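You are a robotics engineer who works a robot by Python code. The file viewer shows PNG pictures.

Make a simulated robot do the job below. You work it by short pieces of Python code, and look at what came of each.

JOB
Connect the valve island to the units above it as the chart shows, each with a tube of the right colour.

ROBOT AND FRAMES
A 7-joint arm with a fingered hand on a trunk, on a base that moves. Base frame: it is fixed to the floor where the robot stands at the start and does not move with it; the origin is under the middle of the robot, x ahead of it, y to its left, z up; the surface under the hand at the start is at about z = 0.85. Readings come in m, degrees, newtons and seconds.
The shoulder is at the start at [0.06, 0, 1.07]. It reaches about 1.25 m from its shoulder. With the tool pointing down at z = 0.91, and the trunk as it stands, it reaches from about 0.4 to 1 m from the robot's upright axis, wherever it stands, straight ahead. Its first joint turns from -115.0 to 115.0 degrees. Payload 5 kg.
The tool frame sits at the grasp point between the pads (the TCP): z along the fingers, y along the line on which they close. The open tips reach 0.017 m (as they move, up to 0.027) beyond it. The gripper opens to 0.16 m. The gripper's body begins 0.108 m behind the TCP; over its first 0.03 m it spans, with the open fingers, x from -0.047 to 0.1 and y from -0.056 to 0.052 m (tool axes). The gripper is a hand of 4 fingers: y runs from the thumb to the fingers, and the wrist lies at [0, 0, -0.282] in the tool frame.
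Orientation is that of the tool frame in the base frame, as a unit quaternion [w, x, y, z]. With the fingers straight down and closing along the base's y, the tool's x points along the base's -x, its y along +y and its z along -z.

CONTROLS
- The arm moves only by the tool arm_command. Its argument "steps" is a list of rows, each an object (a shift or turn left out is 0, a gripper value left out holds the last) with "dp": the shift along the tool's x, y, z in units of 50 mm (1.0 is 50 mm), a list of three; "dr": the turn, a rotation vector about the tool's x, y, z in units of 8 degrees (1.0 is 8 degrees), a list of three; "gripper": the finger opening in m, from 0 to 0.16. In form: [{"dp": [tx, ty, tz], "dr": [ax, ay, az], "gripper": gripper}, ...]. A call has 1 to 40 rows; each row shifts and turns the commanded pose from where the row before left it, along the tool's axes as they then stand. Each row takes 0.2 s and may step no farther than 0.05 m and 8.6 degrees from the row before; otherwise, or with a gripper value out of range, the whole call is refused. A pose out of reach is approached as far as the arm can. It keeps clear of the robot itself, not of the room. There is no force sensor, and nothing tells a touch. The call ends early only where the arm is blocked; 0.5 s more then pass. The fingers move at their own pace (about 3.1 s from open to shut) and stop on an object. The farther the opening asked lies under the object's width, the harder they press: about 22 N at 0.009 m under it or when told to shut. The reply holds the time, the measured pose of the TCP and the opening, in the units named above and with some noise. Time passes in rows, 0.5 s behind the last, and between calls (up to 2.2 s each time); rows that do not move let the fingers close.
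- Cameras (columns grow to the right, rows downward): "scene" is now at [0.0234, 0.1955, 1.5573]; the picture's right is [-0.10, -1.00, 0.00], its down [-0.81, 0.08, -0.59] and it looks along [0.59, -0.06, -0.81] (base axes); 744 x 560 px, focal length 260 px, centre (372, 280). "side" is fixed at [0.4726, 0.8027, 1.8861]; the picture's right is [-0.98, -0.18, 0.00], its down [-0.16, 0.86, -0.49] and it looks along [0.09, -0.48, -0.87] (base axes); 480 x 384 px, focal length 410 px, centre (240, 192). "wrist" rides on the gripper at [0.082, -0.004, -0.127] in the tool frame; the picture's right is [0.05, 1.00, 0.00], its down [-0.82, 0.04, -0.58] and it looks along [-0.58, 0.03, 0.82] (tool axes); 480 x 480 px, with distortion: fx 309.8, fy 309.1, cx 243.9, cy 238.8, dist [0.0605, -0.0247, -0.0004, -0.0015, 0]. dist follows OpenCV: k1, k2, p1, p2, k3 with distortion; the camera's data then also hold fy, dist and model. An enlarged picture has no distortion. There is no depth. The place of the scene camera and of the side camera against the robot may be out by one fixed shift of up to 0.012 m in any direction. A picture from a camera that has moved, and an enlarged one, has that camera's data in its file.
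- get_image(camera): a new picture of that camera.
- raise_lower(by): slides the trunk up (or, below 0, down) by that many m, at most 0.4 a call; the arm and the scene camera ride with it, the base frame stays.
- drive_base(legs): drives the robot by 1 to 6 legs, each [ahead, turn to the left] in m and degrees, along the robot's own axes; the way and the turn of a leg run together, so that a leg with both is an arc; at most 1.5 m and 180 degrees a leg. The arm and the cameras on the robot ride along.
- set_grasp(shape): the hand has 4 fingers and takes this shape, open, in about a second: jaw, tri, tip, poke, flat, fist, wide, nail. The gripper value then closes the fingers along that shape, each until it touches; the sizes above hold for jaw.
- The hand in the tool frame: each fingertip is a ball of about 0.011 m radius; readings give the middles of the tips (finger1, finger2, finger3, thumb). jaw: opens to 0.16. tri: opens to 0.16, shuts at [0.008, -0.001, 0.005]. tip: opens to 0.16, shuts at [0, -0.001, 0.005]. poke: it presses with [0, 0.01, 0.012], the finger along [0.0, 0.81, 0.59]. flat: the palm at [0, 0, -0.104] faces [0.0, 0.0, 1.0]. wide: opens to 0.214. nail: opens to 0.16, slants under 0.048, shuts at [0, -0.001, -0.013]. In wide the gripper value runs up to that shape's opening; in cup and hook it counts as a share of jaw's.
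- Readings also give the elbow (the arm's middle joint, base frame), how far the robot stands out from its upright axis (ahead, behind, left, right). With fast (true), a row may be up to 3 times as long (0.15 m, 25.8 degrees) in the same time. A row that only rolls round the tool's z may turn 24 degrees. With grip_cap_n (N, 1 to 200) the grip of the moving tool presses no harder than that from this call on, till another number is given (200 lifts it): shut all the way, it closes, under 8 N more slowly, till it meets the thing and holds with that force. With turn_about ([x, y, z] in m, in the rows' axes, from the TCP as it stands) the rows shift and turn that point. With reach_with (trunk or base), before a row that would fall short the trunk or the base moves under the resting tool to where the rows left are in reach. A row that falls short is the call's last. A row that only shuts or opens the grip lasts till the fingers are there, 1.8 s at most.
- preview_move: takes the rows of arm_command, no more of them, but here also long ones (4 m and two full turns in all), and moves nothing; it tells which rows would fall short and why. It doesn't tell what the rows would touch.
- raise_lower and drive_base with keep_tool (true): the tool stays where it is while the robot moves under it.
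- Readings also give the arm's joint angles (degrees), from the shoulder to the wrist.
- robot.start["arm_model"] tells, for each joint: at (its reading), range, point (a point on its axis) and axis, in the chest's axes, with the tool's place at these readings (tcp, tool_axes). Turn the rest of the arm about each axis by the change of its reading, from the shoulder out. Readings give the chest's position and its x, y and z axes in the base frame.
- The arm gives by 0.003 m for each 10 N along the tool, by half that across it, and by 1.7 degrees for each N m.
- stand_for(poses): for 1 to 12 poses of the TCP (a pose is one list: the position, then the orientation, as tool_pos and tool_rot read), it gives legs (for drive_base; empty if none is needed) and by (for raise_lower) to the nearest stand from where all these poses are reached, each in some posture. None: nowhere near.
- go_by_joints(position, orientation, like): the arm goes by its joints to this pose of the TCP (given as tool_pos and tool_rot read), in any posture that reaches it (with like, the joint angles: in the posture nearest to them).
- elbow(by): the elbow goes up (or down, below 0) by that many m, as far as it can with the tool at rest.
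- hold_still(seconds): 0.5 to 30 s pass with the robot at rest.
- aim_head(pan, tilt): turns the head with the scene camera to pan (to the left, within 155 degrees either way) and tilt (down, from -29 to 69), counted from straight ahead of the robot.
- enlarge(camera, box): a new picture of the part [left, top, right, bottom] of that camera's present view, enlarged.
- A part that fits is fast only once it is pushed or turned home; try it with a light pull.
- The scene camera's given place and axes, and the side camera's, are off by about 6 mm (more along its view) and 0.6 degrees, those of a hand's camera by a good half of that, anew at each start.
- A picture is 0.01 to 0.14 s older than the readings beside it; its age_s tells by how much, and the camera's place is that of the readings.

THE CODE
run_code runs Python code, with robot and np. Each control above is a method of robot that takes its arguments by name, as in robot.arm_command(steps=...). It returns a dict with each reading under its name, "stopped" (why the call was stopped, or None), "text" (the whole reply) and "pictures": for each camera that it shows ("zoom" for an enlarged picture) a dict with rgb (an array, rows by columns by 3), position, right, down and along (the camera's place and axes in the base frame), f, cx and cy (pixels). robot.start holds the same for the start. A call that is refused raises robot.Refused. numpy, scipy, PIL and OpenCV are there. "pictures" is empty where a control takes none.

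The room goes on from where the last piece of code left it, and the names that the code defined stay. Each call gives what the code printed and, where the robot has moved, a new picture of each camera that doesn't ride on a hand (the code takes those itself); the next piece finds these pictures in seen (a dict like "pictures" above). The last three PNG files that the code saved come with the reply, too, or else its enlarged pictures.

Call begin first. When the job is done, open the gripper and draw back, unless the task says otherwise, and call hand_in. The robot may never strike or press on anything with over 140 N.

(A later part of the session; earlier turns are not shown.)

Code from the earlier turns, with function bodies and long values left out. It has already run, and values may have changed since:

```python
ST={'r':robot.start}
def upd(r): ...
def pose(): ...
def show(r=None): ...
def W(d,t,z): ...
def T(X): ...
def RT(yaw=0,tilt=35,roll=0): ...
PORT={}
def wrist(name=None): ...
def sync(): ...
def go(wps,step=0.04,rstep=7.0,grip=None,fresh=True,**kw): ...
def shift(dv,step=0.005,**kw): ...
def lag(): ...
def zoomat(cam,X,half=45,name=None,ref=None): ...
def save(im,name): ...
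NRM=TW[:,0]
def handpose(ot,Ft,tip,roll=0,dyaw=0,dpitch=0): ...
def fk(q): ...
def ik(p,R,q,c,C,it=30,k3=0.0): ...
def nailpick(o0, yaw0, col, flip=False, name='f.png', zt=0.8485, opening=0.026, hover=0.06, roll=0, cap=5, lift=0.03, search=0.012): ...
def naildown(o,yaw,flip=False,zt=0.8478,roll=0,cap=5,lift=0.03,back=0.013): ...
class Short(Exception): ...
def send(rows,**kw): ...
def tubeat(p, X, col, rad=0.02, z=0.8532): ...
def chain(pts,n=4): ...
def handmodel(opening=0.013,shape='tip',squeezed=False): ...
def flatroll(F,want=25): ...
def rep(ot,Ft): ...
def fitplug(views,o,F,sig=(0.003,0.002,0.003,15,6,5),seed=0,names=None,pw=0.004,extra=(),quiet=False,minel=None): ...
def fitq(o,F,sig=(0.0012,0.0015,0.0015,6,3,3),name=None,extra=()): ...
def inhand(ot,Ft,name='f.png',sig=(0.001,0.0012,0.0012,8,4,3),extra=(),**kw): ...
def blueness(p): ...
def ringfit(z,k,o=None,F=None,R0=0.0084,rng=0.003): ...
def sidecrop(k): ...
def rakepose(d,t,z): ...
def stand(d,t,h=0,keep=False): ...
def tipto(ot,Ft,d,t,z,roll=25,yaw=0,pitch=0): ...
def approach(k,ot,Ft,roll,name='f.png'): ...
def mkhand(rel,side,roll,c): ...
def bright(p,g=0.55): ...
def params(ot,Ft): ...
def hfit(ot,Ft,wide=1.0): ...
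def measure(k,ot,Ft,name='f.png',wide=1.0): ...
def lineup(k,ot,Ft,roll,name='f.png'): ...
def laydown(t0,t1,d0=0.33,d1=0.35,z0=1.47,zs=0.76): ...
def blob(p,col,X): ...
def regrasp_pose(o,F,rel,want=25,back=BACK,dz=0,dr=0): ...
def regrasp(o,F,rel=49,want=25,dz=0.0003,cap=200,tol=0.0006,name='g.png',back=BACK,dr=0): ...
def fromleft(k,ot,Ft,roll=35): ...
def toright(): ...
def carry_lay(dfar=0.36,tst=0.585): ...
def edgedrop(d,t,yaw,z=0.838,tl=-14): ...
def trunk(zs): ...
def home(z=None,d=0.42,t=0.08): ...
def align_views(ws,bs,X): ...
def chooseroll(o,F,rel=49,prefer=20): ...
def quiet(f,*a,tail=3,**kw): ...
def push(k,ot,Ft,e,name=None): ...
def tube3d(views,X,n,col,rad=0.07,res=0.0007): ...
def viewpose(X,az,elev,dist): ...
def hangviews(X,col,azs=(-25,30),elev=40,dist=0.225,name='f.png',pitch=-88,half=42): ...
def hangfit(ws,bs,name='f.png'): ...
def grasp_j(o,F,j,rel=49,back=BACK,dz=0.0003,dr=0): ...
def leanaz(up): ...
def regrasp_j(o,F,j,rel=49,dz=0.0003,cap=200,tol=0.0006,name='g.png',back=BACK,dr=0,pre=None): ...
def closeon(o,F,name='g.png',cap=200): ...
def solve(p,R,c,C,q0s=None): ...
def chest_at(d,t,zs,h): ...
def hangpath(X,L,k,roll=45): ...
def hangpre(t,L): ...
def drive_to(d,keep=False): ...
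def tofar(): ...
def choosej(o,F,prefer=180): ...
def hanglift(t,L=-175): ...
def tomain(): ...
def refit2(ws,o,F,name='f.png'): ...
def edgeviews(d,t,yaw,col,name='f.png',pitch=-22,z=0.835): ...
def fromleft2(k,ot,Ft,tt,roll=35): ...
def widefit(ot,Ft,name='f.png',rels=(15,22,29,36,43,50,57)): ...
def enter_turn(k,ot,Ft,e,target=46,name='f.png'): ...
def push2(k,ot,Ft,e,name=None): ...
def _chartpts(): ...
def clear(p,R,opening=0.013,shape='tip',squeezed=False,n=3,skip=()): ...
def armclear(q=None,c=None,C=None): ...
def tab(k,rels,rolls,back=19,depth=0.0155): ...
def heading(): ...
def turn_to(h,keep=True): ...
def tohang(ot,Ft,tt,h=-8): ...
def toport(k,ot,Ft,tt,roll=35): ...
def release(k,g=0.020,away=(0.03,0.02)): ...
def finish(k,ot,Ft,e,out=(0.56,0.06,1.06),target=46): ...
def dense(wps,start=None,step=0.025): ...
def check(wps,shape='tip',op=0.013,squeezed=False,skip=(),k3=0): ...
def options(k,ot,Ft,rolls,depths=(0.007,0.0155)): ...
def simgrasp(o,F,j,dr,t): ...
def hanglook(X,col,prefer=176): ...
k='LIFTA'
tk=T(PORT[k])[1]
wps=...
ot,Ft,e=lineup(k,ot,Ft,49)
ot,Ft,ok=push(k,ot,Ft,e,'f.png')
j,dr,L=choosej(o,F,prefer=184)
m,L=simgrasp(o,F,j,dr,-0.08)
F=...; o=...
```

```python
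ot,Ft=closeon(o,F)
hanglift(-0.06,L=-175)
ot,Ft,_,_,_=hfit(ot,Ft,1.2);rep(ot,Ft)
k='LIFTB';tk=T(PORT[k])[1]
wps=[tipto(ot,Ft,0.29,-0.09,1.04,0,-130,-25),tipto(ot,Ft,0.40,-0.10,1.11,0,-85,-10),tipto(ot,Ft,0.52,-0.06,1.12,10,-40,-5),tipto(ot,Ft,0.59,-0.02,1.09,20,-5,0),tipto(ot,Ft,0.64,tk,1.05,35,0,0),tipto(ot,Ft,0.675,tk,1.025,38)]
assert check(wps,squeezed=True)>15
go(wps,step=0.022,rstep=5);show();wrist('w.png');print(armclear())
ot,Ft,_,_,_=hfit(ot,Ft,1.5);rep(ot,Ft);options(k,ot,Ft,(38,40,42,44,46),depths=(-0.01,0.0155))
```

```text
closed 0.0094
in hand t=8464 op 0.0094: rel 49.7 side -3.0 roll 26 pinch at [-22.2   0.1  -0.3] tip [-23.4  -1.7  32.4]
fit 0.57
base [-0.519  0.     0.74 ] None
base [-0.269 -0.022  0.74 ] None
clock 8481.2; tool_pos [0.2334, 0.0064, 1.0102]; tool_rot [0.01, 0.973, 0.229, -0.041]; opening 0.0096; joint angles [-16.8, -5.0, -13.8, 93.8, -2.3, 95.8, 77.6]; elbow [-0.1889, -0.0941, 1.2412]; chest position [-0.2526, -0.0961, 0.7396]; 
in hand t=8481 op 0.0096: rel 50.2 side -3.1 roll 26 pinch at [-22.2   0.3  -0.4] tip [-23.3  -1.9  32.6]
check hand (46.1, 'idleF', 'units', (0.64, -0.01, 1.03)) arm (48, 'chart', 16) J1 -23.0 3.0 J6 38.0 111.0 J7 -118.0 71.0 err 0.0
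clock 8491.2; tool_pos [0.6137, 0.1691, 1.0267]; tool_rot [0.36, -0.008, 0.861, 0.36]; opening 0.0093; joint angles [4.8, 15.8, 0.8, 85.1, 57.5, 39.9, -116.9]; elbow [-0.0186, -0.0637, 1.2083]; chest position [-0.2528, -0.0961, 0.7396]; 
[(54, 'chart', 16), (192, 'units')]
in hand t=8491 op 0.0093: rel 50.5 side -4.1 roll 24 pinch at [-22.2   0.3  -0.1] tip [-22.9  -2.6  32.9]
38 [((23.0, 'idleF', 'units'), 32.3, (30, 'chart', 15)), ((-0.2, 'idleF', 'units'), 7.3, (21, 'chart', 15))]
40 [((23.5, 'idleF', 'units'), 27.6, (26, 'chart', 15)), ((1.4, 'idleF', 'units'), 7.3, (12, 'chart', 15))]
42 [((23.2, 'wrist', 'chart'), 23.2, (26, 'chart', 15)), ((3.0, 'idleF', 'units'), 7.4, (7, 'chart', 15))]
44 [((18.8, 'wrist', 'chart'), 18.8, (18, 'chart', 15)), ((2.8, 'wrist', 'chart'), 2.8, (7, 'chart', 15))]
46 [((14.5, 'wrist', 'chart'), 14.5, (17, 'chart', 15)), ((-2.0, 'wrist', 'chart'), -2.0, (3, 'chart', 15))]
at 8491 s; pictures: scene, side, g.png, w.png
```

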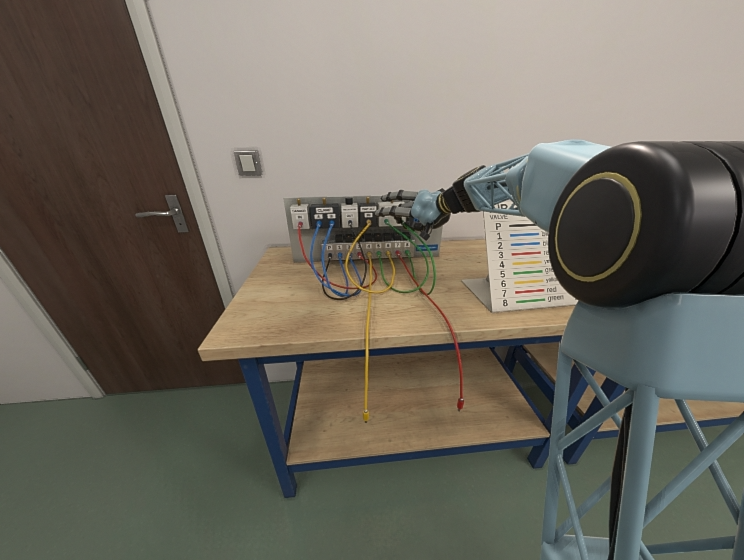

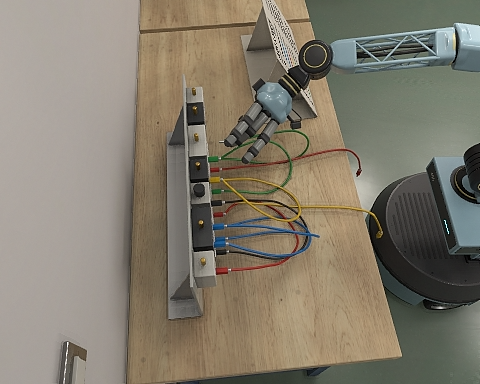

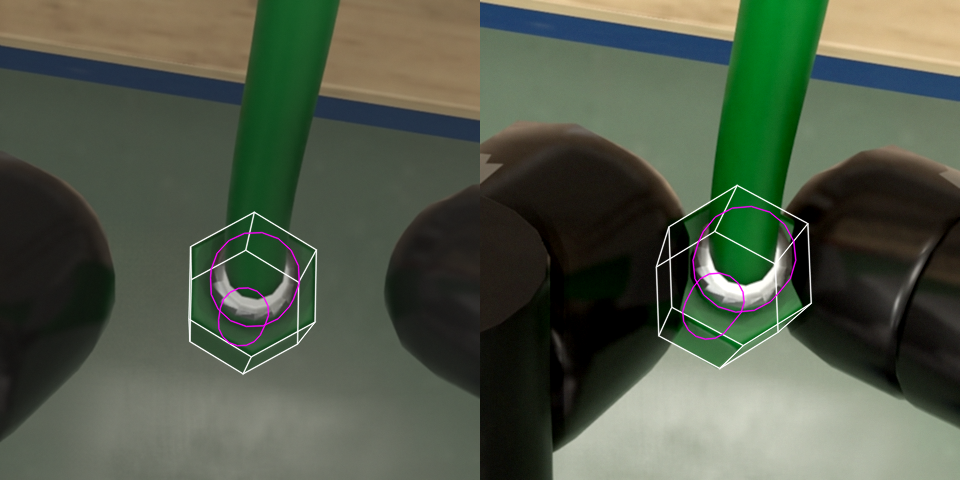

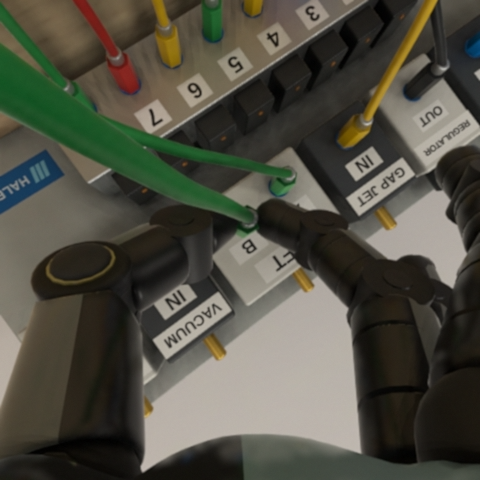

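```python
ot,Ft,e=lineup(k,ot,Ft,40);print(armclear());zoomat('side',W(0.5,-0.14,1.12),45,'s.png')
```

```text
clear [(2.1, 'idleF', 'units'), (9.1, 'thumb', 'units')] [(9.1, 'thumb', 'units')]
 tip [-9.9 -0.7  1.3] yp [-0.2 -1.3] ring [0.7 0.8] 9 0.71 lag [0.1 0.2 2. ] fit 0.63 rel 50.4 side -4.2 up -0.1
 tip [-4.5  0.2  0.6] yp [ 0.1 -0.6] ring [-0.5 -0.6] 21 0.72 lag [-0.8 -1.2  0.7] fit 0.67 rel 50.1 side -3.5 up -0.1
 tip [-4.5  0.1  0.6] yp [ 0.1 -0.6] ring [-0.5 -0.7] 22 0.72 lag [-0.8 -1.1  1.2] fit 0.66 rel 50.0 side -3.5 up -0.1
 tip [-3.8 -0.1 -1. ] yp [-0.4 -0.6] ring [-0.5 -1.4] 29 0.69 lag [-0.2 -0.8 -0.7] fit 0.67 rel 49.7 side -3.9 up -0.1
 tip [-3.9  0.2  0. ] yp [ 0.  -0.6] ring [ 0.4 -0.8] 24 0.72 lag [-0.3  0.   0.2] fit 0.67 rel 49.9 side -3.6 up -0.1
[(24, 'chart', 15), (161, 'units')]
at 8494 s; pictures: scene, side, f.png, s.png
```

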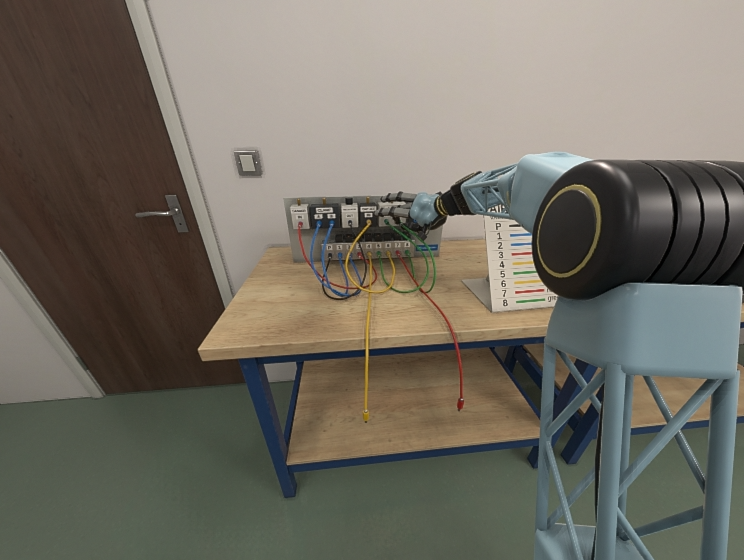

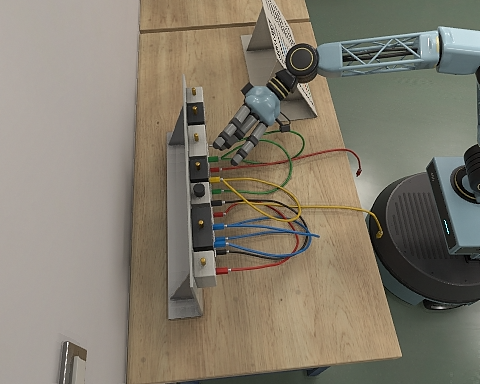

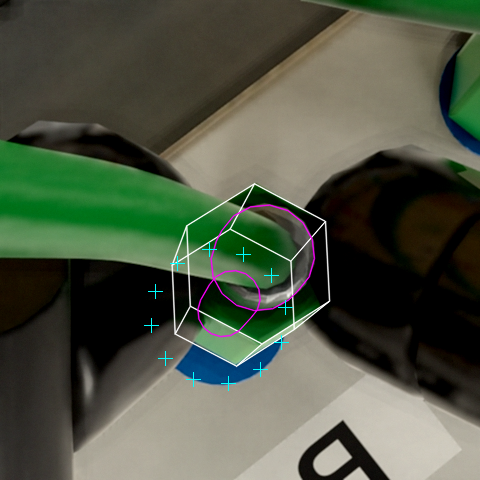

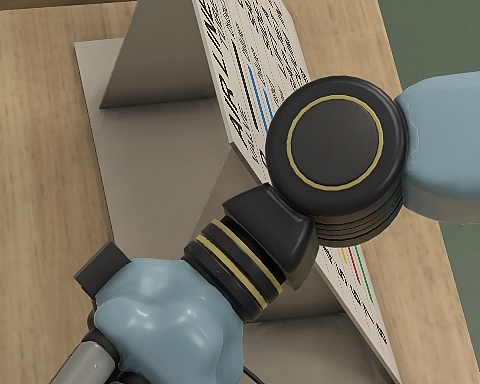

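```python
ot,Ft,ok=push(k,ot,Ft,e,'f.png');print(armclear(),ST['r']['fingertips'])
if ok:
    release(k,away=(0.012,0.05));a=wrist()['rgb'];go([(W(0.61,0.0,1.16),RT(0,35,20))],step=0.02);z=zoomat('side',PORT[k]-NRM*0.02,32,'s.png');save(np.hstack([a,wrist()['rgb']]),'w.png')
```

```text
tip [4.4 0.1 0.3] yp [-0.7 -0.2] ring [-0.1  0.1] 23 0.6 lag [ 0.1 -0.1  1.1] fit 0.64 rel 49.0 side -3.8 up -0.1
 tip [5.6 0.  0.4] yp [-0.  -1.3] ring [ 0.3 -1.3] 21 0.58 lag [-1.6  0.1  0.4] fit 0.65 rel 50.3 side -4.0 up -0.1
 tip [9.8 0.1 0.3] yp [-0.7 -0.3] ring [ 0.5 -1. ] 23 0.68 lag [-0.5  0.7  0.4] fit 0.65 rel 49.1 side -3.9 up -0.1
 tip [9.8 0.  0.4] yp [-0.4 -1. ] ring [ 0.9 -1.2] 21 0.68 lag [-2.5  1.   0.7] fit 0.67 rel 49.9 side -4.0 up -0.1
 tip [11.4  0.1  0.3] yp [-0.2 -0.4] ring [ 1.3 -0.1] 21 0.68 lag [-2.9  1.5  1.7] fit 0.66 rel 49.4 side -3.6 up -0.1
 tip [11.6  0.1  0.4] yp [ 0.1 -0.7] ring [ 1.1 -0.6] 22 0.67 lag [-4.6  1.   1.6] fit 0.66 rel 49.9 side -3.7 up -0.1
 tip [14.9  0.1  0.3] yp [ 0.2 -0.1] ring [ 0.1 -0.1] 18 0.65 lag [-3.4 -0.   1.8] fit 0.65 rel 49.5 side -3.3 up -0.2
 tip [15.7  0.2  0.3] yp [ 0.2 -0.7] ring [-0.5 -0.5] 16 0.63 lag [-4.4 -0.7  1.8] fit 0.66 rel 49.9 side -3.7 up -0.1
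 tip [15.9  0.1  0.3] yp [-0.2 -0.7] ring [-0.7 -0.4] 16 0.63 lag [-6.2 -0.8  2.1] fit 0.65 rel 49.7 side -3.8 up -0.1
seated
[(13, 'chart', 15), (142, 'units')] [[0.0304, 0.094, 0.0042], [-0.0003, 0.0144, 0.0056], [-0.0298, 0.094, 0.0038], [0.0003, -0.0162, 0.0022]]
pull lag 1.3 came back 0.5
[(19, 'chart', 15), (154, 'units')]
at 8508 s; pictures: scene, side, f.png, s.png, w.png
```

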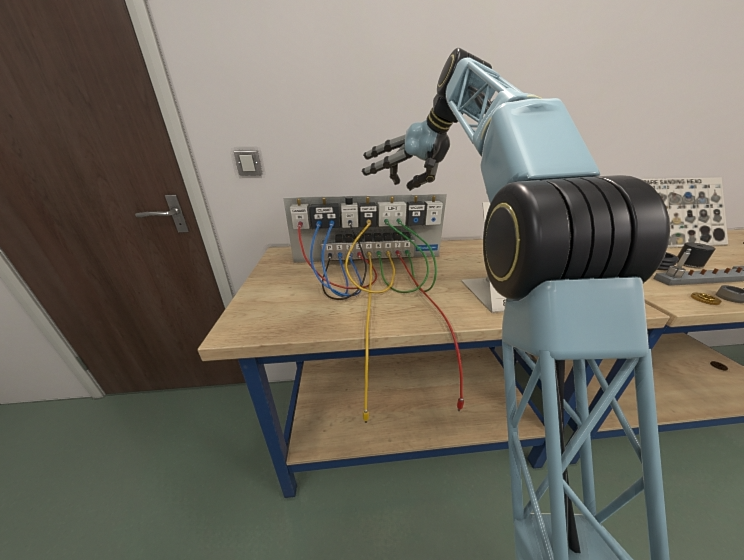

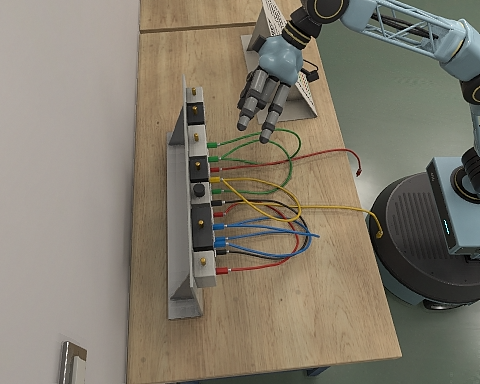

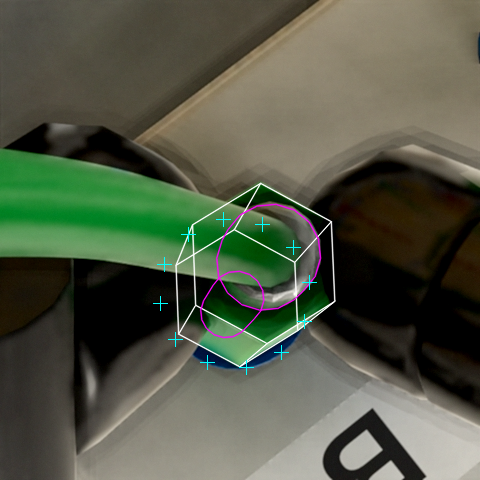

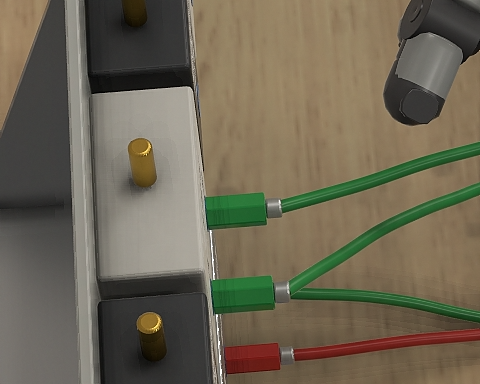

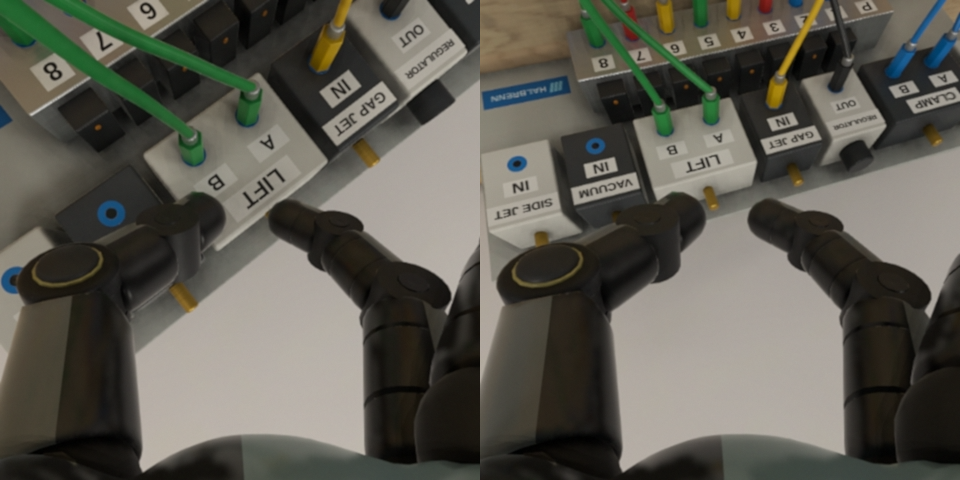

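```python
tab('VAC',(16,20,24,28),(50,53,56,60),back=21);tab('SIDE',(16,20,24,28),(50,53,56,60),back=21)
for k_ in ('VAC','SIDE'):
  for rel,roll in ((22,55),(26,53)):
    o2,F2=mkhand(rel,-2.5,27,(-21,0,0))
    for (d,t,zs,h) in ((-0.27,-0.02,0.74,-8),(-0.27,-0.02,0.9,-8),(-0.27,-0.02,1.05,-8),(-0.2,-0.02,1.05,-8)):
        c,C=chest_at(d,t,zs,h);row=[]
        for dp in (-0.03,-0.01,0.016):
            p,R=handpose(o2,F2,PORT[k_]+NRM*dp,roll,0,-1);q,e_=ik(p,R,[10,25,0,80,60,60,-100],c,C,it=40,k3=0.3);row.append(armclear(q,c,C)[0])
        print(k_,rel,roll,(d,t,zs),row,q.round(0),round(e_,4),clear(p,R,squeezed=True,n=2))
```

```text
VAC back 21 depth 0.0155
 rel 16 50: -2.5/ 16.6/  64 | 53:  0.2/ 16.0/  61 | 56:  2.7/ 16.5/  55 | 60:  5.6/ 18.8/  49
 rel 20 50: -1.3/ 23.7/  50 | 53:  1.4/ 23.9/  43 | 56:  3.7/ 24.4/  37 | 60:  6.6/ 26.1/  30
 rel 24 50: -0.0/ 26.0/  33 | 53:  2.5/ 30.8/  25 | 56:  4.8/ 29.5/  19 | 60:  7.5/ 28.9/  11
 rel 28 50:  1.1/ 28.2/  16 | 53:  3.6/ 33.5/   8 | 56:  5.8/ 32.4/   1 | 60:  8.4/ 31.5/  -7
SIDE back 21 depth 0.0155
 rel 16 50: -2.5/ 14.4/  56 | 53:  0.2/ 17.2/  58 | 56:  2.6/ 21.1/  52 | 60:  5.6/ 23.3/  46
 rel 20 50: -1.3/ 16.4/  48 | 53:  1.3/ 19.3/  41 | 56:  3.7/ 23.2/  34 | 60:  6.5/ 26.1/  27
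 rel 24 50: -0.1/ 18.4/  31 | 53:  2.5/ 21.5/  23 | 56:  4.8/ 25.3/  16 | 60:  7.5/ 29.0/   8
 rel 28 50:  1.1/ 20.6/  14 | 53:  3.6/ 23.6/   6 | 56:  5.8/ 27.5/  -1 | 60:  8.4/ 31.4/ -10
VAC 22 55 (-0.27, -0.02, 0.74) [(-1, 'chart', 0), (-9, 'chart', 0), (-19, 'chart', 1)] [ 10.  45.   0.  37.  58.  88. -95.] 0.0 [(4.0, 'idleF', 'units'), (5.8, 'thumb', 'units')]
VAC 22 55 (-0.27, -0.02, 0.9) [(1, 'chart', 15), (11, 'chart', 0), (13, 'chart', 0)] [  10.   44.    0.   59.   60.   77. -114.] 0.0 [(4.0, 'idleF', 'units'), (5.8, 'thumb', 'units')]
VAC 22 55 (-0.27, -0.02, 1.05) [(1, 'chart', 15), (14, 'chart', 15), (28, 'chart', 0)] [  10.   50.    0.   68.   64.   70. -127.] 0.0 [(4.0, 'idleF', 'units'), (5.8, 'thumb', 'units')]
VAC 22 55 (-0.2, -0.02, 1.05) [(1, 'chart', 15), (14, 'chart', 15), (35, 'chart', 15)] [  12.   42.    0.   83.   65.   69. -134.] 0.0 [(4.0, 'idleF', 'units'), (5.8, 'thumb', 'units')]
VAC 26 53 (-0.27, -0.02, 0.74) [(-4, 'chart', 15), (0, 'chart', 0), (-8, 'chart', 0)] [ 10.  41.   0.  45.  57.  82. -99.] 0.0 [(3.6, 'idleF', 'units'), (5.9, 'thumb', 'units')]
VAC 26 53 (-0.27, -0.02, 0.9) [(-4, 'chart', 15), (4, 'chart', 15), (13, 'chart', 0)] [  10.   41.    0.   64.   61.   71. -116.] 0.0 [(3.6, 'idleF', 'units'), (5.9, 'thumb', 'units')]
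VAC 26 53 (-0.27, -0.02, 1.05) [(-4, 'chart', 15), (4, 'chart', 15), (22, 'chart', 15)] [  10.   47.    0.   73.   66.   65. -130.] 0.0 [(3.6, 'idleF', 'units'), (5.9, 'thumb', 'units')]
VAC 26 53 (-0.2, -0.02, 1.05) [(-4, 'chart', 15), (4, 'chart', 15), (22, 'chart', 15)] [  12.   40.    0.   87.   68.   64. -137.] 0.0 [(3.6, 'idleF', 'units'), (5.9, 'thumb', 'units')]
SIDE 22 55 (-0.27, -0.02, 0.74) [(-4, 'chart', 0), (-13, 'chart', 0), (-30, 'chart', 1)] [ 14.  53.   0.  22.  59.  95. -92.] 0.0 [(4.0, 'idleF', 'units'), (5.9, 'thumb', 'units')]
SIDE 22 55 (-0.27, -0.02, 0.9) [(-1, 'chart', 15), (8, 'chart', 0), (9, 'chart', 0)] [  14.   48.    0.   53.   59.   82. -113.] 0.0 [(4.0, 'idleF', 'units'), (5.9, 'thumb', 'units')]
SIDE 22 55 (-0.27, -0.02, 1.05) [(-1, 'chart', 15), (12, 'chart', 15), (24, 'chart', 0)] [  14.   53.    0.   62.   62.   75. -126.] 0.0 [(4.0, 'idleF', 'units'), (5.9, 'thumb', 'units')]
SIDE 22 55 (-0.2, -0.02, 1.05) [(-1, 'chart', 15), (12, 'chart', 15), (32, 'chart', 0)] [  16.   45.    0.   78.   63.   73. -134.] 0.0 [(4.0, 'idleF', 'units'), (5.9, 'thumb', 'units')]
SIDE 26 53 (-0.27, -0.02, 0.74) [(-5, 'chart', 15), (-3, 'chart', 0), (-12, 'chart', 0)] [ 14.  46.   0.  35.  57.  88. -98.] 0.0 [(3.6, 'idleF', 'units'), (6.0, 'thumb', 'units')]
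SIDE 26 53 (-0.27, -0.02, 0.9) [(-5, 'chart', 15), (3, 'chart', 15), (10, 'chart', 0)] [  14.   44.    0.   59.   59.   76. -116.] 0.0 [(3.6, 'idleF', 'units'), (6.0, 'thumb', 'units')]
SIDE 26 53 (-0.27, -0.02, 1.05) [(-5, 'chart', 15), (3, 'chart', 15), (20, 'chart', 15)] [  14.   50.    0.   68.   63.   69. -129.] 0.0 [(3.6, 'idleF', 'units'), (6.0, 'thumb', 'units')]
SIDE 26 53 (-0.2, -0.02, 1.05) [(-5, 'chart', 15), (3, 'chart', 15), (20, 'chart', 15)] [  16.   42.    0.   82.   65.   68. -137.] 0.0 [(3.6, 'idleF', 'units'), (6.0, 'thumb', 'units')]
at 8508 s; pictures: none, as the robot has not moved
```

```python
go([(W(0.38,-0.02,1.16),RT(0,20))]);upd(robot.elbow(by=0.05));sync();drive_to(-0.72);turn_to(2,False)
zoomat('scene',W(0.3,0.05,0.82),75,'s.png')
o,F=hanglook(W(0.2,0.148,0.685),'yellow');j,dr,L=choosej(o,F,prefer=180)
m,L=simgrasp(o,F,j,dr,0.13)
if m<160 and abs(T(o)[1]-0.148)<0.03: o,F=regrasp_j(o,F,j,rel=50,back=0.020,pre=hangpre(0.13,L),dr=dr)
```

```text
base [-0.723  0.019  0.74 ] None
heading 2.0 None
clock 8521.5; tool_pos [0.0926, 0.1326, 0.7506]; tool_rot [0.116, -0.432, 0.893, 0.057]; opening 0.0585; joint angles [4.0, 30.0, 7.5, 81.4, 4.9, 56.2, -123.7]; elbow [-0.3682, -0.0855, 1.1504]; chest position [-0.6998, -0.1841, 0.7388]; 
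blob [0.1962 0.1535 0.6897] [0.0005 0.0005]
hang fit [0.1967 0.1535 0.6797] axis [ 0.0185  0.0075 -0.9998] 0.50
refit [0.1967 0.1535 0.6797] [  21.7  -88.8 -148.7] [0.0005 0.0005] 0.50
[140, 80, 20, 320, 260, 200]
lean choice (5, 8, 192)
dr 8 L 192 J1 -32.0 -9.0 J5 [40. 40.] J6 [12. 14.] J7 [48. 50.]
[(71.7, 'idleR', 'under'), (82.3, 'idleR', 'table'), (101.6, 'cam', 'table')]
clock 8531.8; tool_pos [0.1416, 0.2008, 0.704]; tool_rot [-0.093, 0.906, 0.233, 0.342]; opening 0.0284; joint angles [-12.6, 29.5, -9.4, 97.1, 34.2, 14.5, 55.2]; elbow [-0.3951, -0.0301, 1.1514]; chest position [-0.6998, -0.1841, 0.7392]; 
  centre err axial 0.6 side -0.2 up -1.4 [48.4  0.5 21.6] lag [-0.5  0.4  0.4] fit 0.66
  centre err axial 0.8 side -0.5 up -0.4 [48.3  0.5 21.7] lag [-0.4  0.6  1.4] fit 0.67
at 8532 s; pictures: scene, side, s.png, f.png, g.png
```

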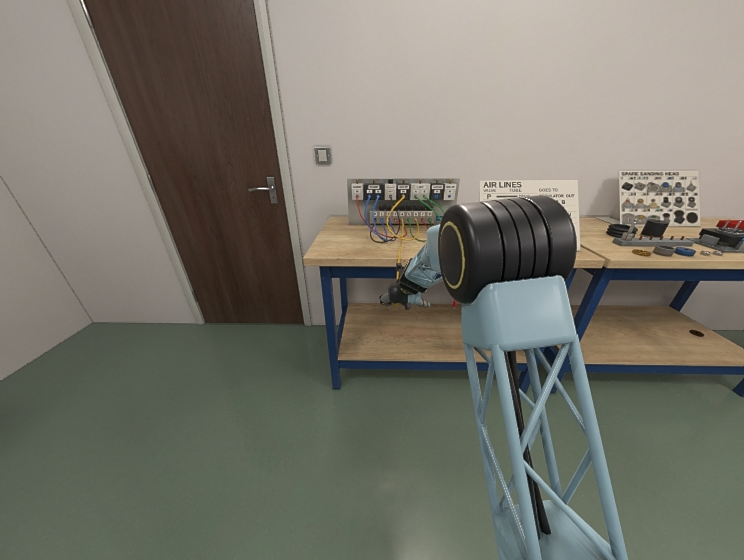

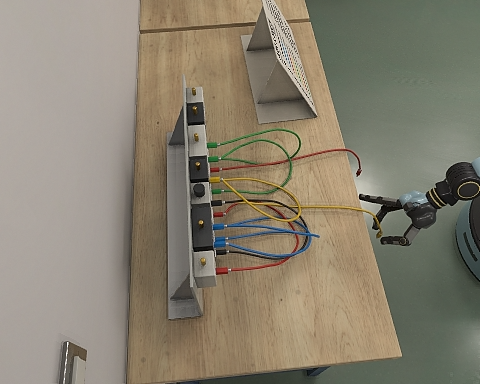

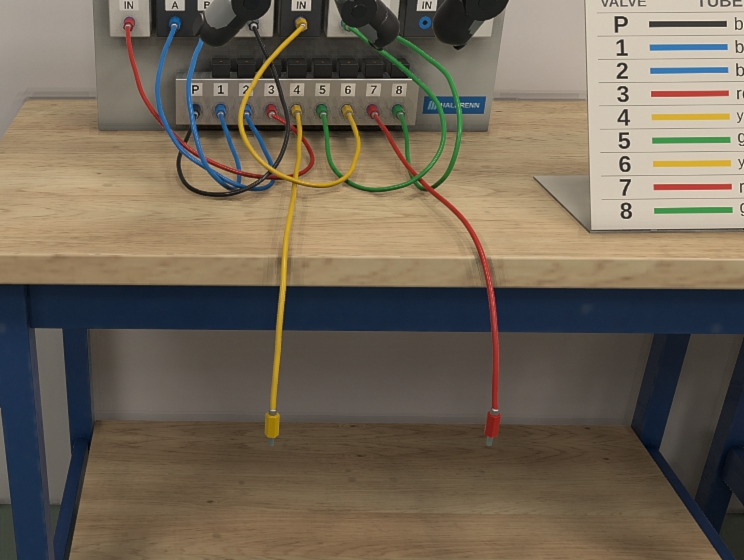

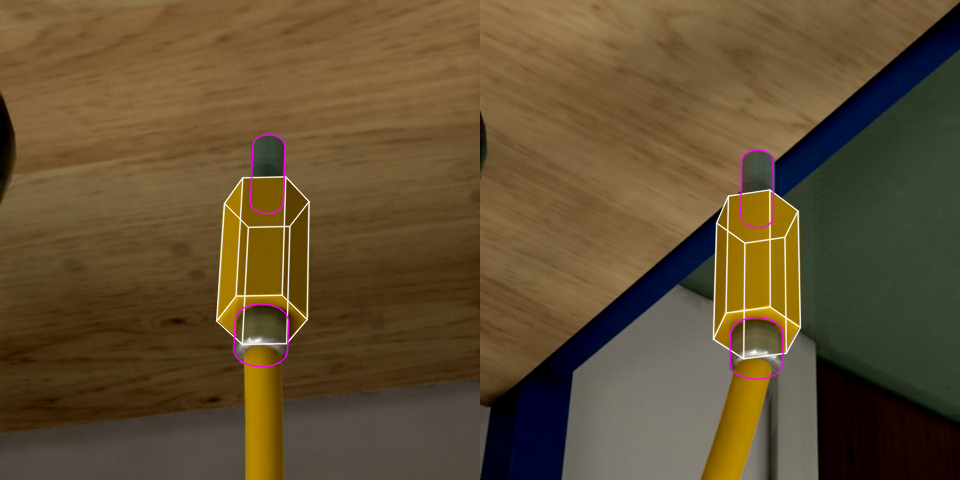

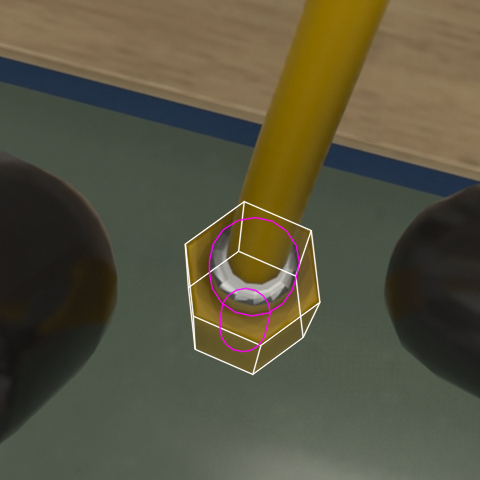

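```python
ot,Ft=closeon(o,F)
hanglift(0.09,L=-172)
ot,Ft,_,_,_=hfit(ot,Ft,1.2);rep(ot,Ft)
k='SIDE';tk=T(PORT[k])[1]
wps=[tipto(ot,Ft,0.29,0.02,1.03,0,-130,-25),tipto(ot,Ft,0.40,-0.04,1.07,0,-85,-10),tipto(ot,Ft,0.52,-0.08,1.10,-5,-40,-5),tipto(ot,Ft,0.59,-0.11,1.10,-20,-10,0),tipto(ot,Ft,0.62,tk+0.01,1.075,-32,0,0)]
assert check(wps,squeezed=True)>12
go(wps,step=0.018,rstep=5);show();print(armclear());wrist('w.png')
ot,Ft,_,_,_=hfit(ot,Ft,1.5);rep(ot,Ft);options(k,ot,Ft,(-34,-38,-42,-46),depths=(-0.01,0.0155));zoomat('side',W(0.56,0.0,0.95),75,'s.png')
```

```text
closed 0.0097
in hand t=8534 op 0.0097: rel 47.4 side -2.0 roll 24 pinch at [-20.9   0.4   0.5] tip [-23.1  -1.3  31. ]
fit 0.61
base [-0.594  0.024  0.74 ] None
base [-0.592  0.024  0.739] None
base [-0.27   0.034  0.738] None
clock 8553.1; tool_pos [0.1911, 0.1481, 1.009]; tool_rot [0.011, 0.973, 0.225, -0.042]; opening 0.0097; joint angles [-5.1, -4.7, 0.1, 94.0, -0.3, 95.7, 87.2]; elbow [-0.2111, -0.0198, 1.2377]; chest position [-0.2686, -0.0431, 0.7379]; 
in hand t=8553 op 0.0097: rel 48.3 side -2.2 roll 25 pinch at [-20.8   0.3   0.4] tip [-22.7  -1.3  31.2]
check hand (47.5, 'thumb', 'chart', (0.58, -0.12, 1.08)) arm (140, 'chart', 16) J1 -7.0 15.0 J6 37.0 112.0 J7 -99.0 80.0 err 0.0
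clock 8562.8; tool_pos [0.5936, 0.0447, 1.0782]; tool_rot [0.417, -0.255, 0.852, -0.187]; opening 0.0097; joint angles [14.6, 9.4, 7.1, 83.9, -26.4, 36.5, -99.2]; elbow [-0.0901, -0.0088, 1.224]; chest position [-0.2687, -0.0431, 0.7379]; 
[(134, 'chart', 16), (260, 'units')]
in hand t=8563 op 0.0097: rel 48.2 side -2.6 roll 25 pinch at [-20.8   0.2   0.4] tip [-22.7  -1.5  31.3]
-34 [((22.4, 'idleF', 'units'), 31.5, (98, 'chart', 16)), ((4.1, 'idleF', 'units'), 6.0, (95, 'chart', 16))]
-38 [((25.7, 'idleF', 'units'), 31.5, (99, 'chart', 16)), ((6.2, 'thumb', 'units'), 6.0, (108, 'chart', 16))]
-42 [((29.5, 'idleF', 'units'), 31.5, (111, 'chart', 16)), ((6.2, 'thumb', 'units'), 6.0, (110, 'chart', 16))]
-46 [((28.6, 'idleF', 'coils'), 31.5, (124, 'chart', 16)), ((4.0, 'idleF', 'coils'), 6.0, (111, 'chart', 16))]
at 8563 s; pictures: scene, side, g.png, w.png, s.png
```

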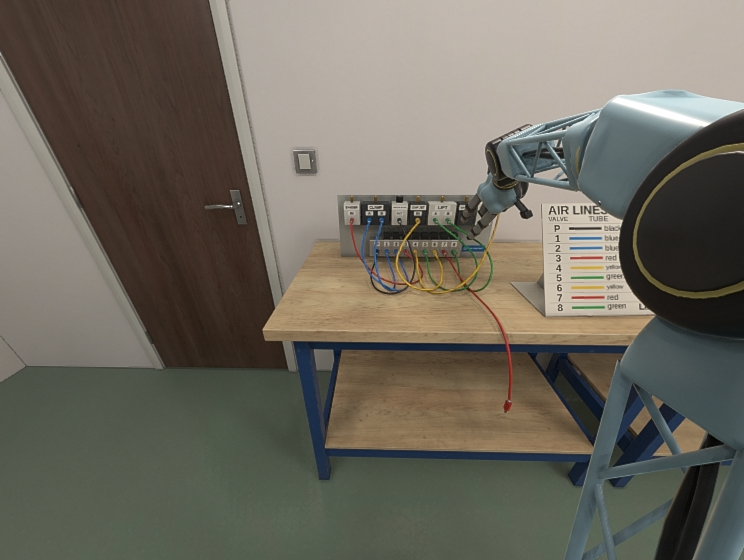

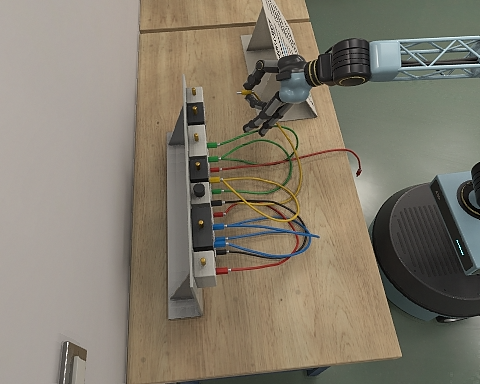

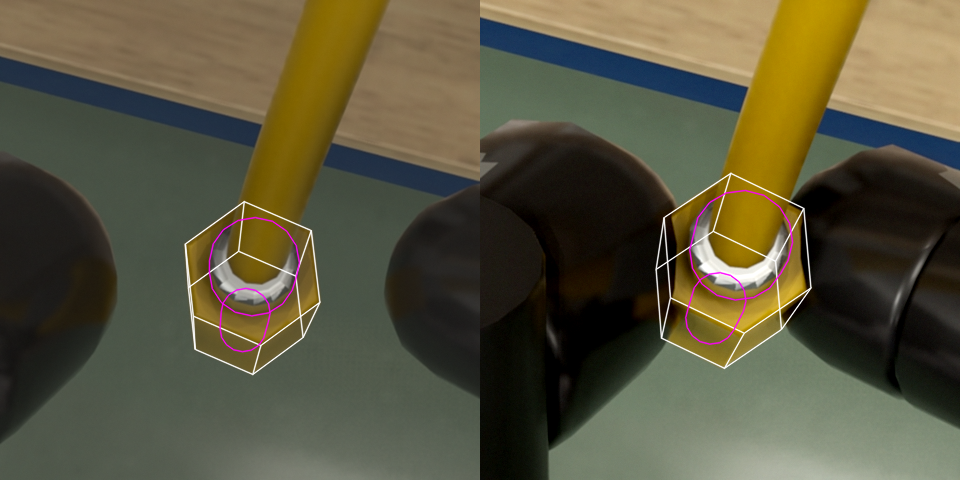

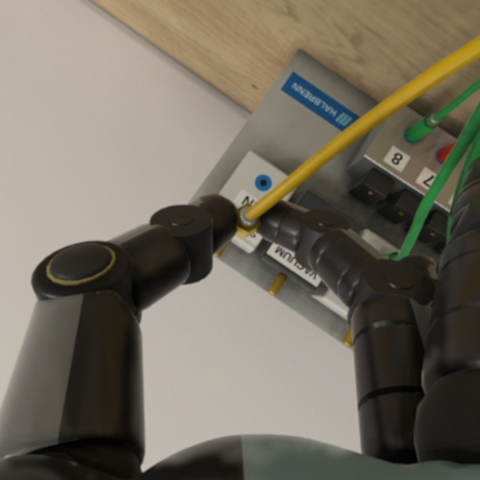

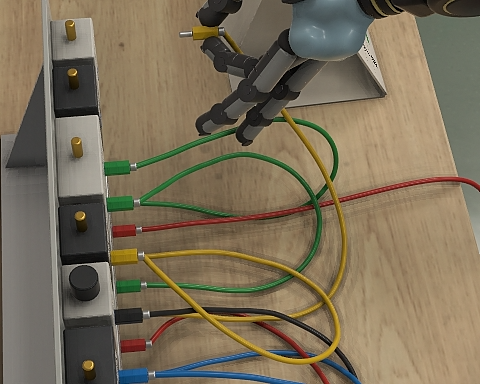

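```python
wps=[tipto(ot,Ft,0.65,tk-0.012,1.08,-36,0,0),tipto(ot,Ft,0.685,tk-0.012,1.065,-38,0,0),tipto(ot,Ft,0.688,tk-0.008,1.02,-40,0,0)]
assert check(wps,squeezed=True)>8
go(wps,step=0.015,rstep=5);wrist('w.png')
ot,Ft,e=lineup(k,ot,Ft,-40);print(armclear());zoomat('side',W(0.62,-0.07,1.0),45,'s.png')
```

```text
check hand (30.6, 'idleF', 'units', (0.65, -0.15, 1.07)) arm (97, 'chart', 16) J1 9.0 14.0 J6 32.0 37.0 J7 -100.0 -91.0 err 0.0
clear [(7.6, 'thumb', 'units'), (9.4, 'finger', 'units')] [(7.6, 'thumb', 'units')]
 tip [-9.5 -0.5 -0.4] yp [-0.  -1.5] ring [0.5 0. ] 32 0.7 lag [ 0.5  0.  -0.4] fit 0.74 rel 47.9 side -2.7 up 0.4
 tip [-2.5 -0.1  0.1] yp [ 0.  -1.4] ring [-0.7 -0.2] 29 0.68 lag [ 1.5 -1.4 -0.6] fit 0.75 rel 47.8 side -2.7 up 0.4
[(102, 'chart', 16), (157, 'units')]
at 8568 s; pictures: scene, side, w.png, f.png, s.png
```

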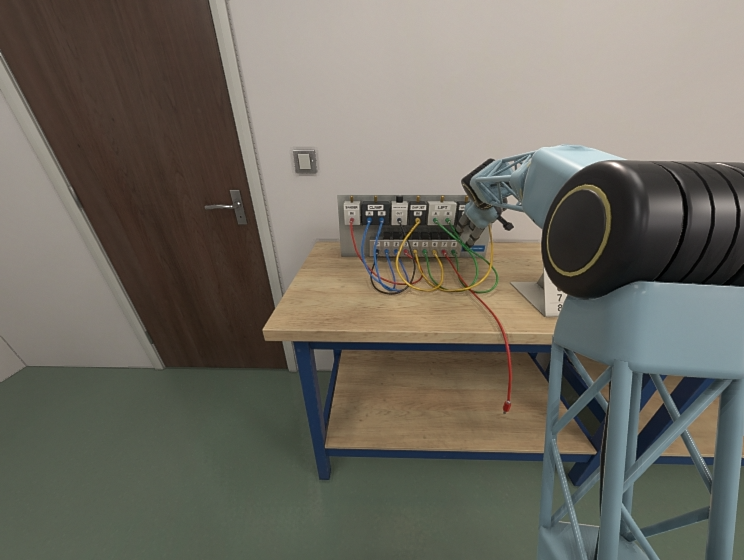

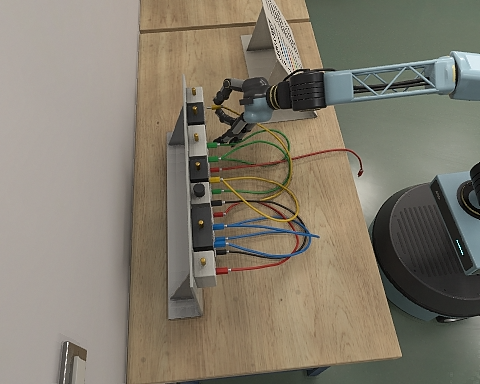

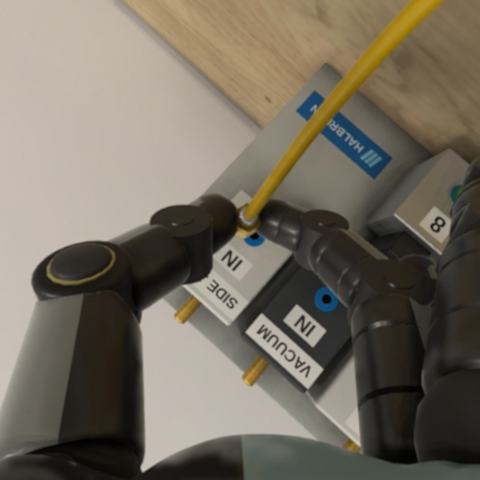

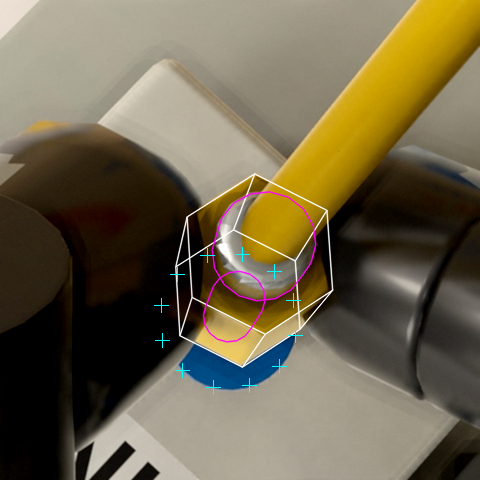

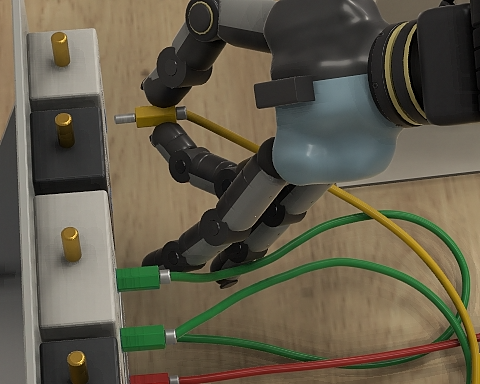

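```python
ot,Ft,ok=push(k,ot,Ft,e,'f.png');print(armclear(),ST['r']['fingertips'])
if ok:
    release(k,g=0.02,away=(0.008,0.012));shift(W(-0.002,-0.012,0.022),step=0.008);shift(W(0,-0.03,0.03),step=0.01)
    a=zoomat('side',W(0.62,-0.07,1.0),45)['rgb'];print(armclear(),clear(*pose(),0.02))
    go([(W(0.63,-0.15,1.16),RT(0,40,-25))],step=0.015)
    save(np.hstack([a,zoomat('side',PORT[k]-NRM*0.02,32)['rgb']]),'s.png');wrist('w.png')
```

```text
tip [1.3 0.3 1.1] yp [ 0.  -1.6] ring [-1.2 -0.6] 25 0.62 lag [-1.1 -1.4  0.2] fit 0.76 rel 48.0 side -2.6 up 0.4
NOT IN
[(103, 'chart', 16), (158, 'units')] [[0.0301, 0.1051, 0.0001], [0.0003, 0.0139, 0.0066], [-0.0305, 0.0955, 0.0043], [0.0002, -0.0161, 0.0029]]
at 8570 s; pictures: scene, side, f.png
```

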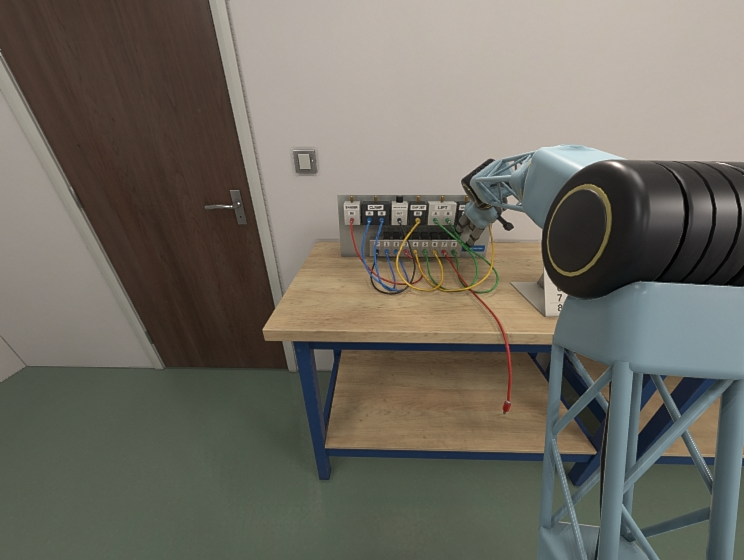

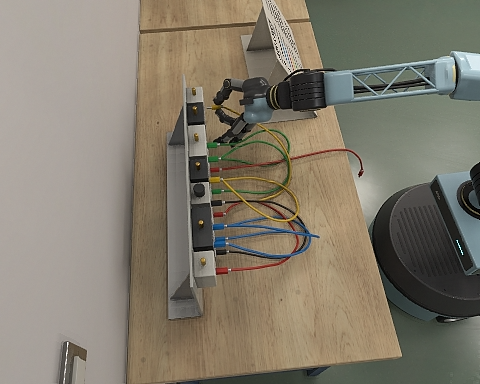

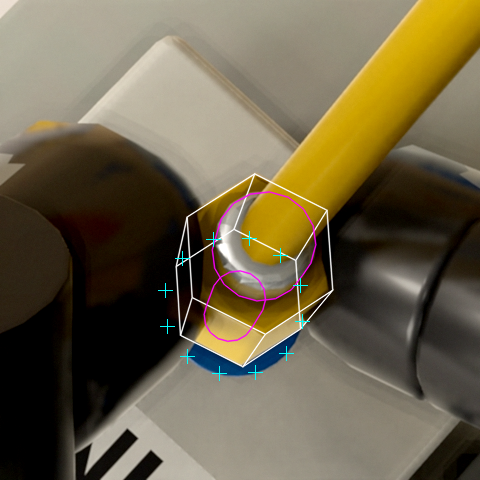

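```python
p,R=pose();print([T(p+R@np.array(f)).round(3) for f in ST['r']['fingertips']])
a=zoomat('side',W(0.65,-0.07,0.97),35)['rgb'];b=zoomat('scene',W(0.65,-0.07,0.97),30)['rgb'];save(np.hstack([np.pad(a,((0,560-384),(0,0),(0,0))),b]),'s.png')
for i in range(6):
    ot,Ft,e=measure(k,ot,Ft,'f.png')
    if np.hypot(e[1],e[2])<0.00045 and e[0]>-0.004: break
    shift(W(-0.0025-e[0],-e[1]*0.8,-e[2]*0.8))
print(ST['r']['fingertips'])
```

```text
[array([ 0.637, -0.069,  0.935]), array([ 0.668, -0.126,  1.006]), array([ 0.682, -0.047,  0.971]), array([ 0.668, -0.147,  1.028])]
 tip [-3.9  0.1  0.2] yp [ 0.1 -1.5] ring [-0.7 -0.1] 28 0.68 lag [ 0.6 -1.3 -0.2] fit 0.75 rel 47.9 side -2.6 up 0.4
[[0.0301, 0.1051, 0.0001], [0.0003, 0.0139, 0.0066], [-0.0305, 0.0955, 0.0043], [0.0002, -0.0161, 0.0029]]
at 8570 s; pictures: s.png, f.png
```

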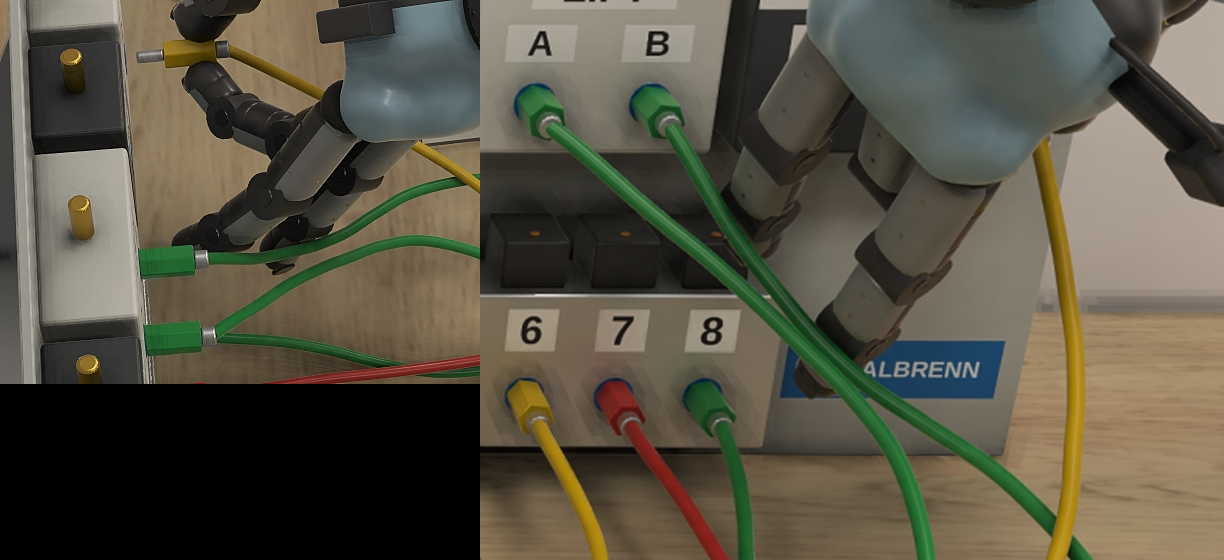

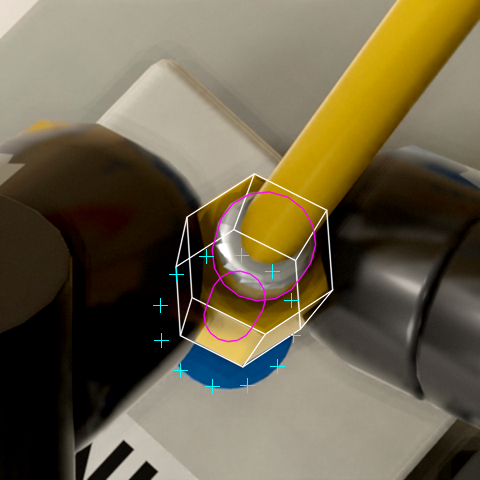

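```python
def creep(k,ot,Ft,e):
    for i in range(8):
        if e[0]>0.0035: return ot,Ft,e,True
        lat=np.hypot(e[1],e[2]);fw=0.002 if lat<0.0007 else (0.0 if e[0]<0.0012 else -0.001)
        shift(W(fw,-e[1]*0.7,-e[2]*0.7),step=0.002);ot,Ft,e=measure(k,ot,Ft,'f.png')
        if lag()[0][0]<-3.5: break
    return ot,Ft,e,e[0]>0.0035
ot,Ft,e,ok=creep(k,ot,Ft,e)
if ok: ot,Ft,ok=push2(k,ot,Ft,e,'f.png');print(armclear(),ST['r']['fingertips'])
if ok:
    release(k,g=0.02,away=(0.008,0.012));shift(W(-0.002,-0.012,0.022),step=0.008);shift(W(0,-0.03,0.03),step=0.01)
    a=zoomat('side',W(0.62,-0.07,1.0),45)['rgb'];print(armclear(),clear(*pose(),0.02))
    go([(W(0.63,-0.15,1.16),RT(0,40,-25))],step=0.015)
    save(np.hstack([a,zoomat('side',PORT[k]-NRM*0.02,32)['rgb']]),'s.png');wrist('w.png')
```

```text
tip [-3.4  0.1  0.6] yp [ 0.  -1.4] ring [ 0.3 -0.6] 28 0.67 lag [-0.9 -0.2 -0.3] fit 0.76 rel 47.9 side -2.7 up 0.4
 tip [0.6 0.2 0.1] yp [ 0.1 -1.4] ring [-0.5 -0.9] 27 0.66 lag [ 1.1 -0.8 -0.7] fit 0.75 rel 47.8 side -2.7 up 0.4
 tip [1.3 0.1 0.4] yp [ 0.1 -1.4] ring [-0.7  0.6] 27 0.64 lag [-0.1 -0.9  1.2] fit 0.75 rel 47.8 side -2.7 up 0.4
 tip [ 4.2  0.2 -0.2] yp [-0.  -1.4] ring [-1.1  0.2] 26 0.59 lag [ 0.7 -1.1  0.4] fit 0.75 rel 47.8 side -2.7 up 0.4
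 tip [ 5.9  0.3 -0.1] yp [ 0.1 -1.2] ring [ 0.1 -0.3] 25 0.57 lag [-0.6  0.1  0.4] fit 0.75 rel 47.6 side -2.7 up 0.4
 tip [ 8.9  0.3 -0.1] yp [ 1.2 -0.6] ring [-0.7 -0.9] 27 0.59 lag [-0.6 -1.4 -0.1] fit 0.74 rel 46.5 side -2.3 up 0.4
 tip [9.2 0.4 0.1] yp [ 0.8 -1.1] ring [-0.5 -0.9] 25 0.6 lag [-3.2 -1.3  0.6] fit 0.75 rel 47.1 side -2.3 up 0.5
 tip [11.6  0.4 -0.2] yp [ 0.5 -0.9] ring [-0.1 -0.3] 24 0.61 lag [-2.8 -1.1  1.3] fit 0.74 rel 47.1 side -2.6 up 0.5
 tip [14.6  0.4 -0.3] yp [ 0.2 -0.7] ring [ 0.1 -0.1] 18 0.59 lag [-1.8 -0.9  1.4] fit 0.74 rel 47.1 side -2.9 up 0.4
 tip [15.1  1.6 -0.5] yp [-0.1 -1. ] ring [0. 0.] 0 0 lag [-3.3  0.4  1.7] fit 0.74 rel 47.6 side -2.9 up 0.5
 tip [16.8  0.9 -0.2] yp [ 0.2 -1. ] ring [0. 0.] 0 0 lag [-3.6 -0.5  2.5] fit 0.74 rel 47.4 side -2.8 up 0.5
 tip [16.6  0.2 -0.4] yp [ 0.2 -0.3] ring [-0.5 -1.1] 19 0.51 lag [-5.8 -1.9  1.1] fit 0.73 rel 46.5 side -3.1 up 0.5
seated
[(106, 'chart', 16), (136, 'units')] [[0.0301, 0.1051, 0.0001], [-0.0005, 0.0134, 0.0052], [-0.0305, 0.0955, 0.0043], [-0.0002, -0.015, 0.0026]]
pull lag 1.4 came back 0.4
[(112, 'chart', 16), (149, 'units')]
[(99, 'chart', 16), (185, 'units')] [(16.9, 'cam', 'chart'), (27.5, 'finger', 'units'), (28.7, 'idleF', 'units')]
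at 8589 s; pictures: scene, side, f.png, s.png, w.png
```

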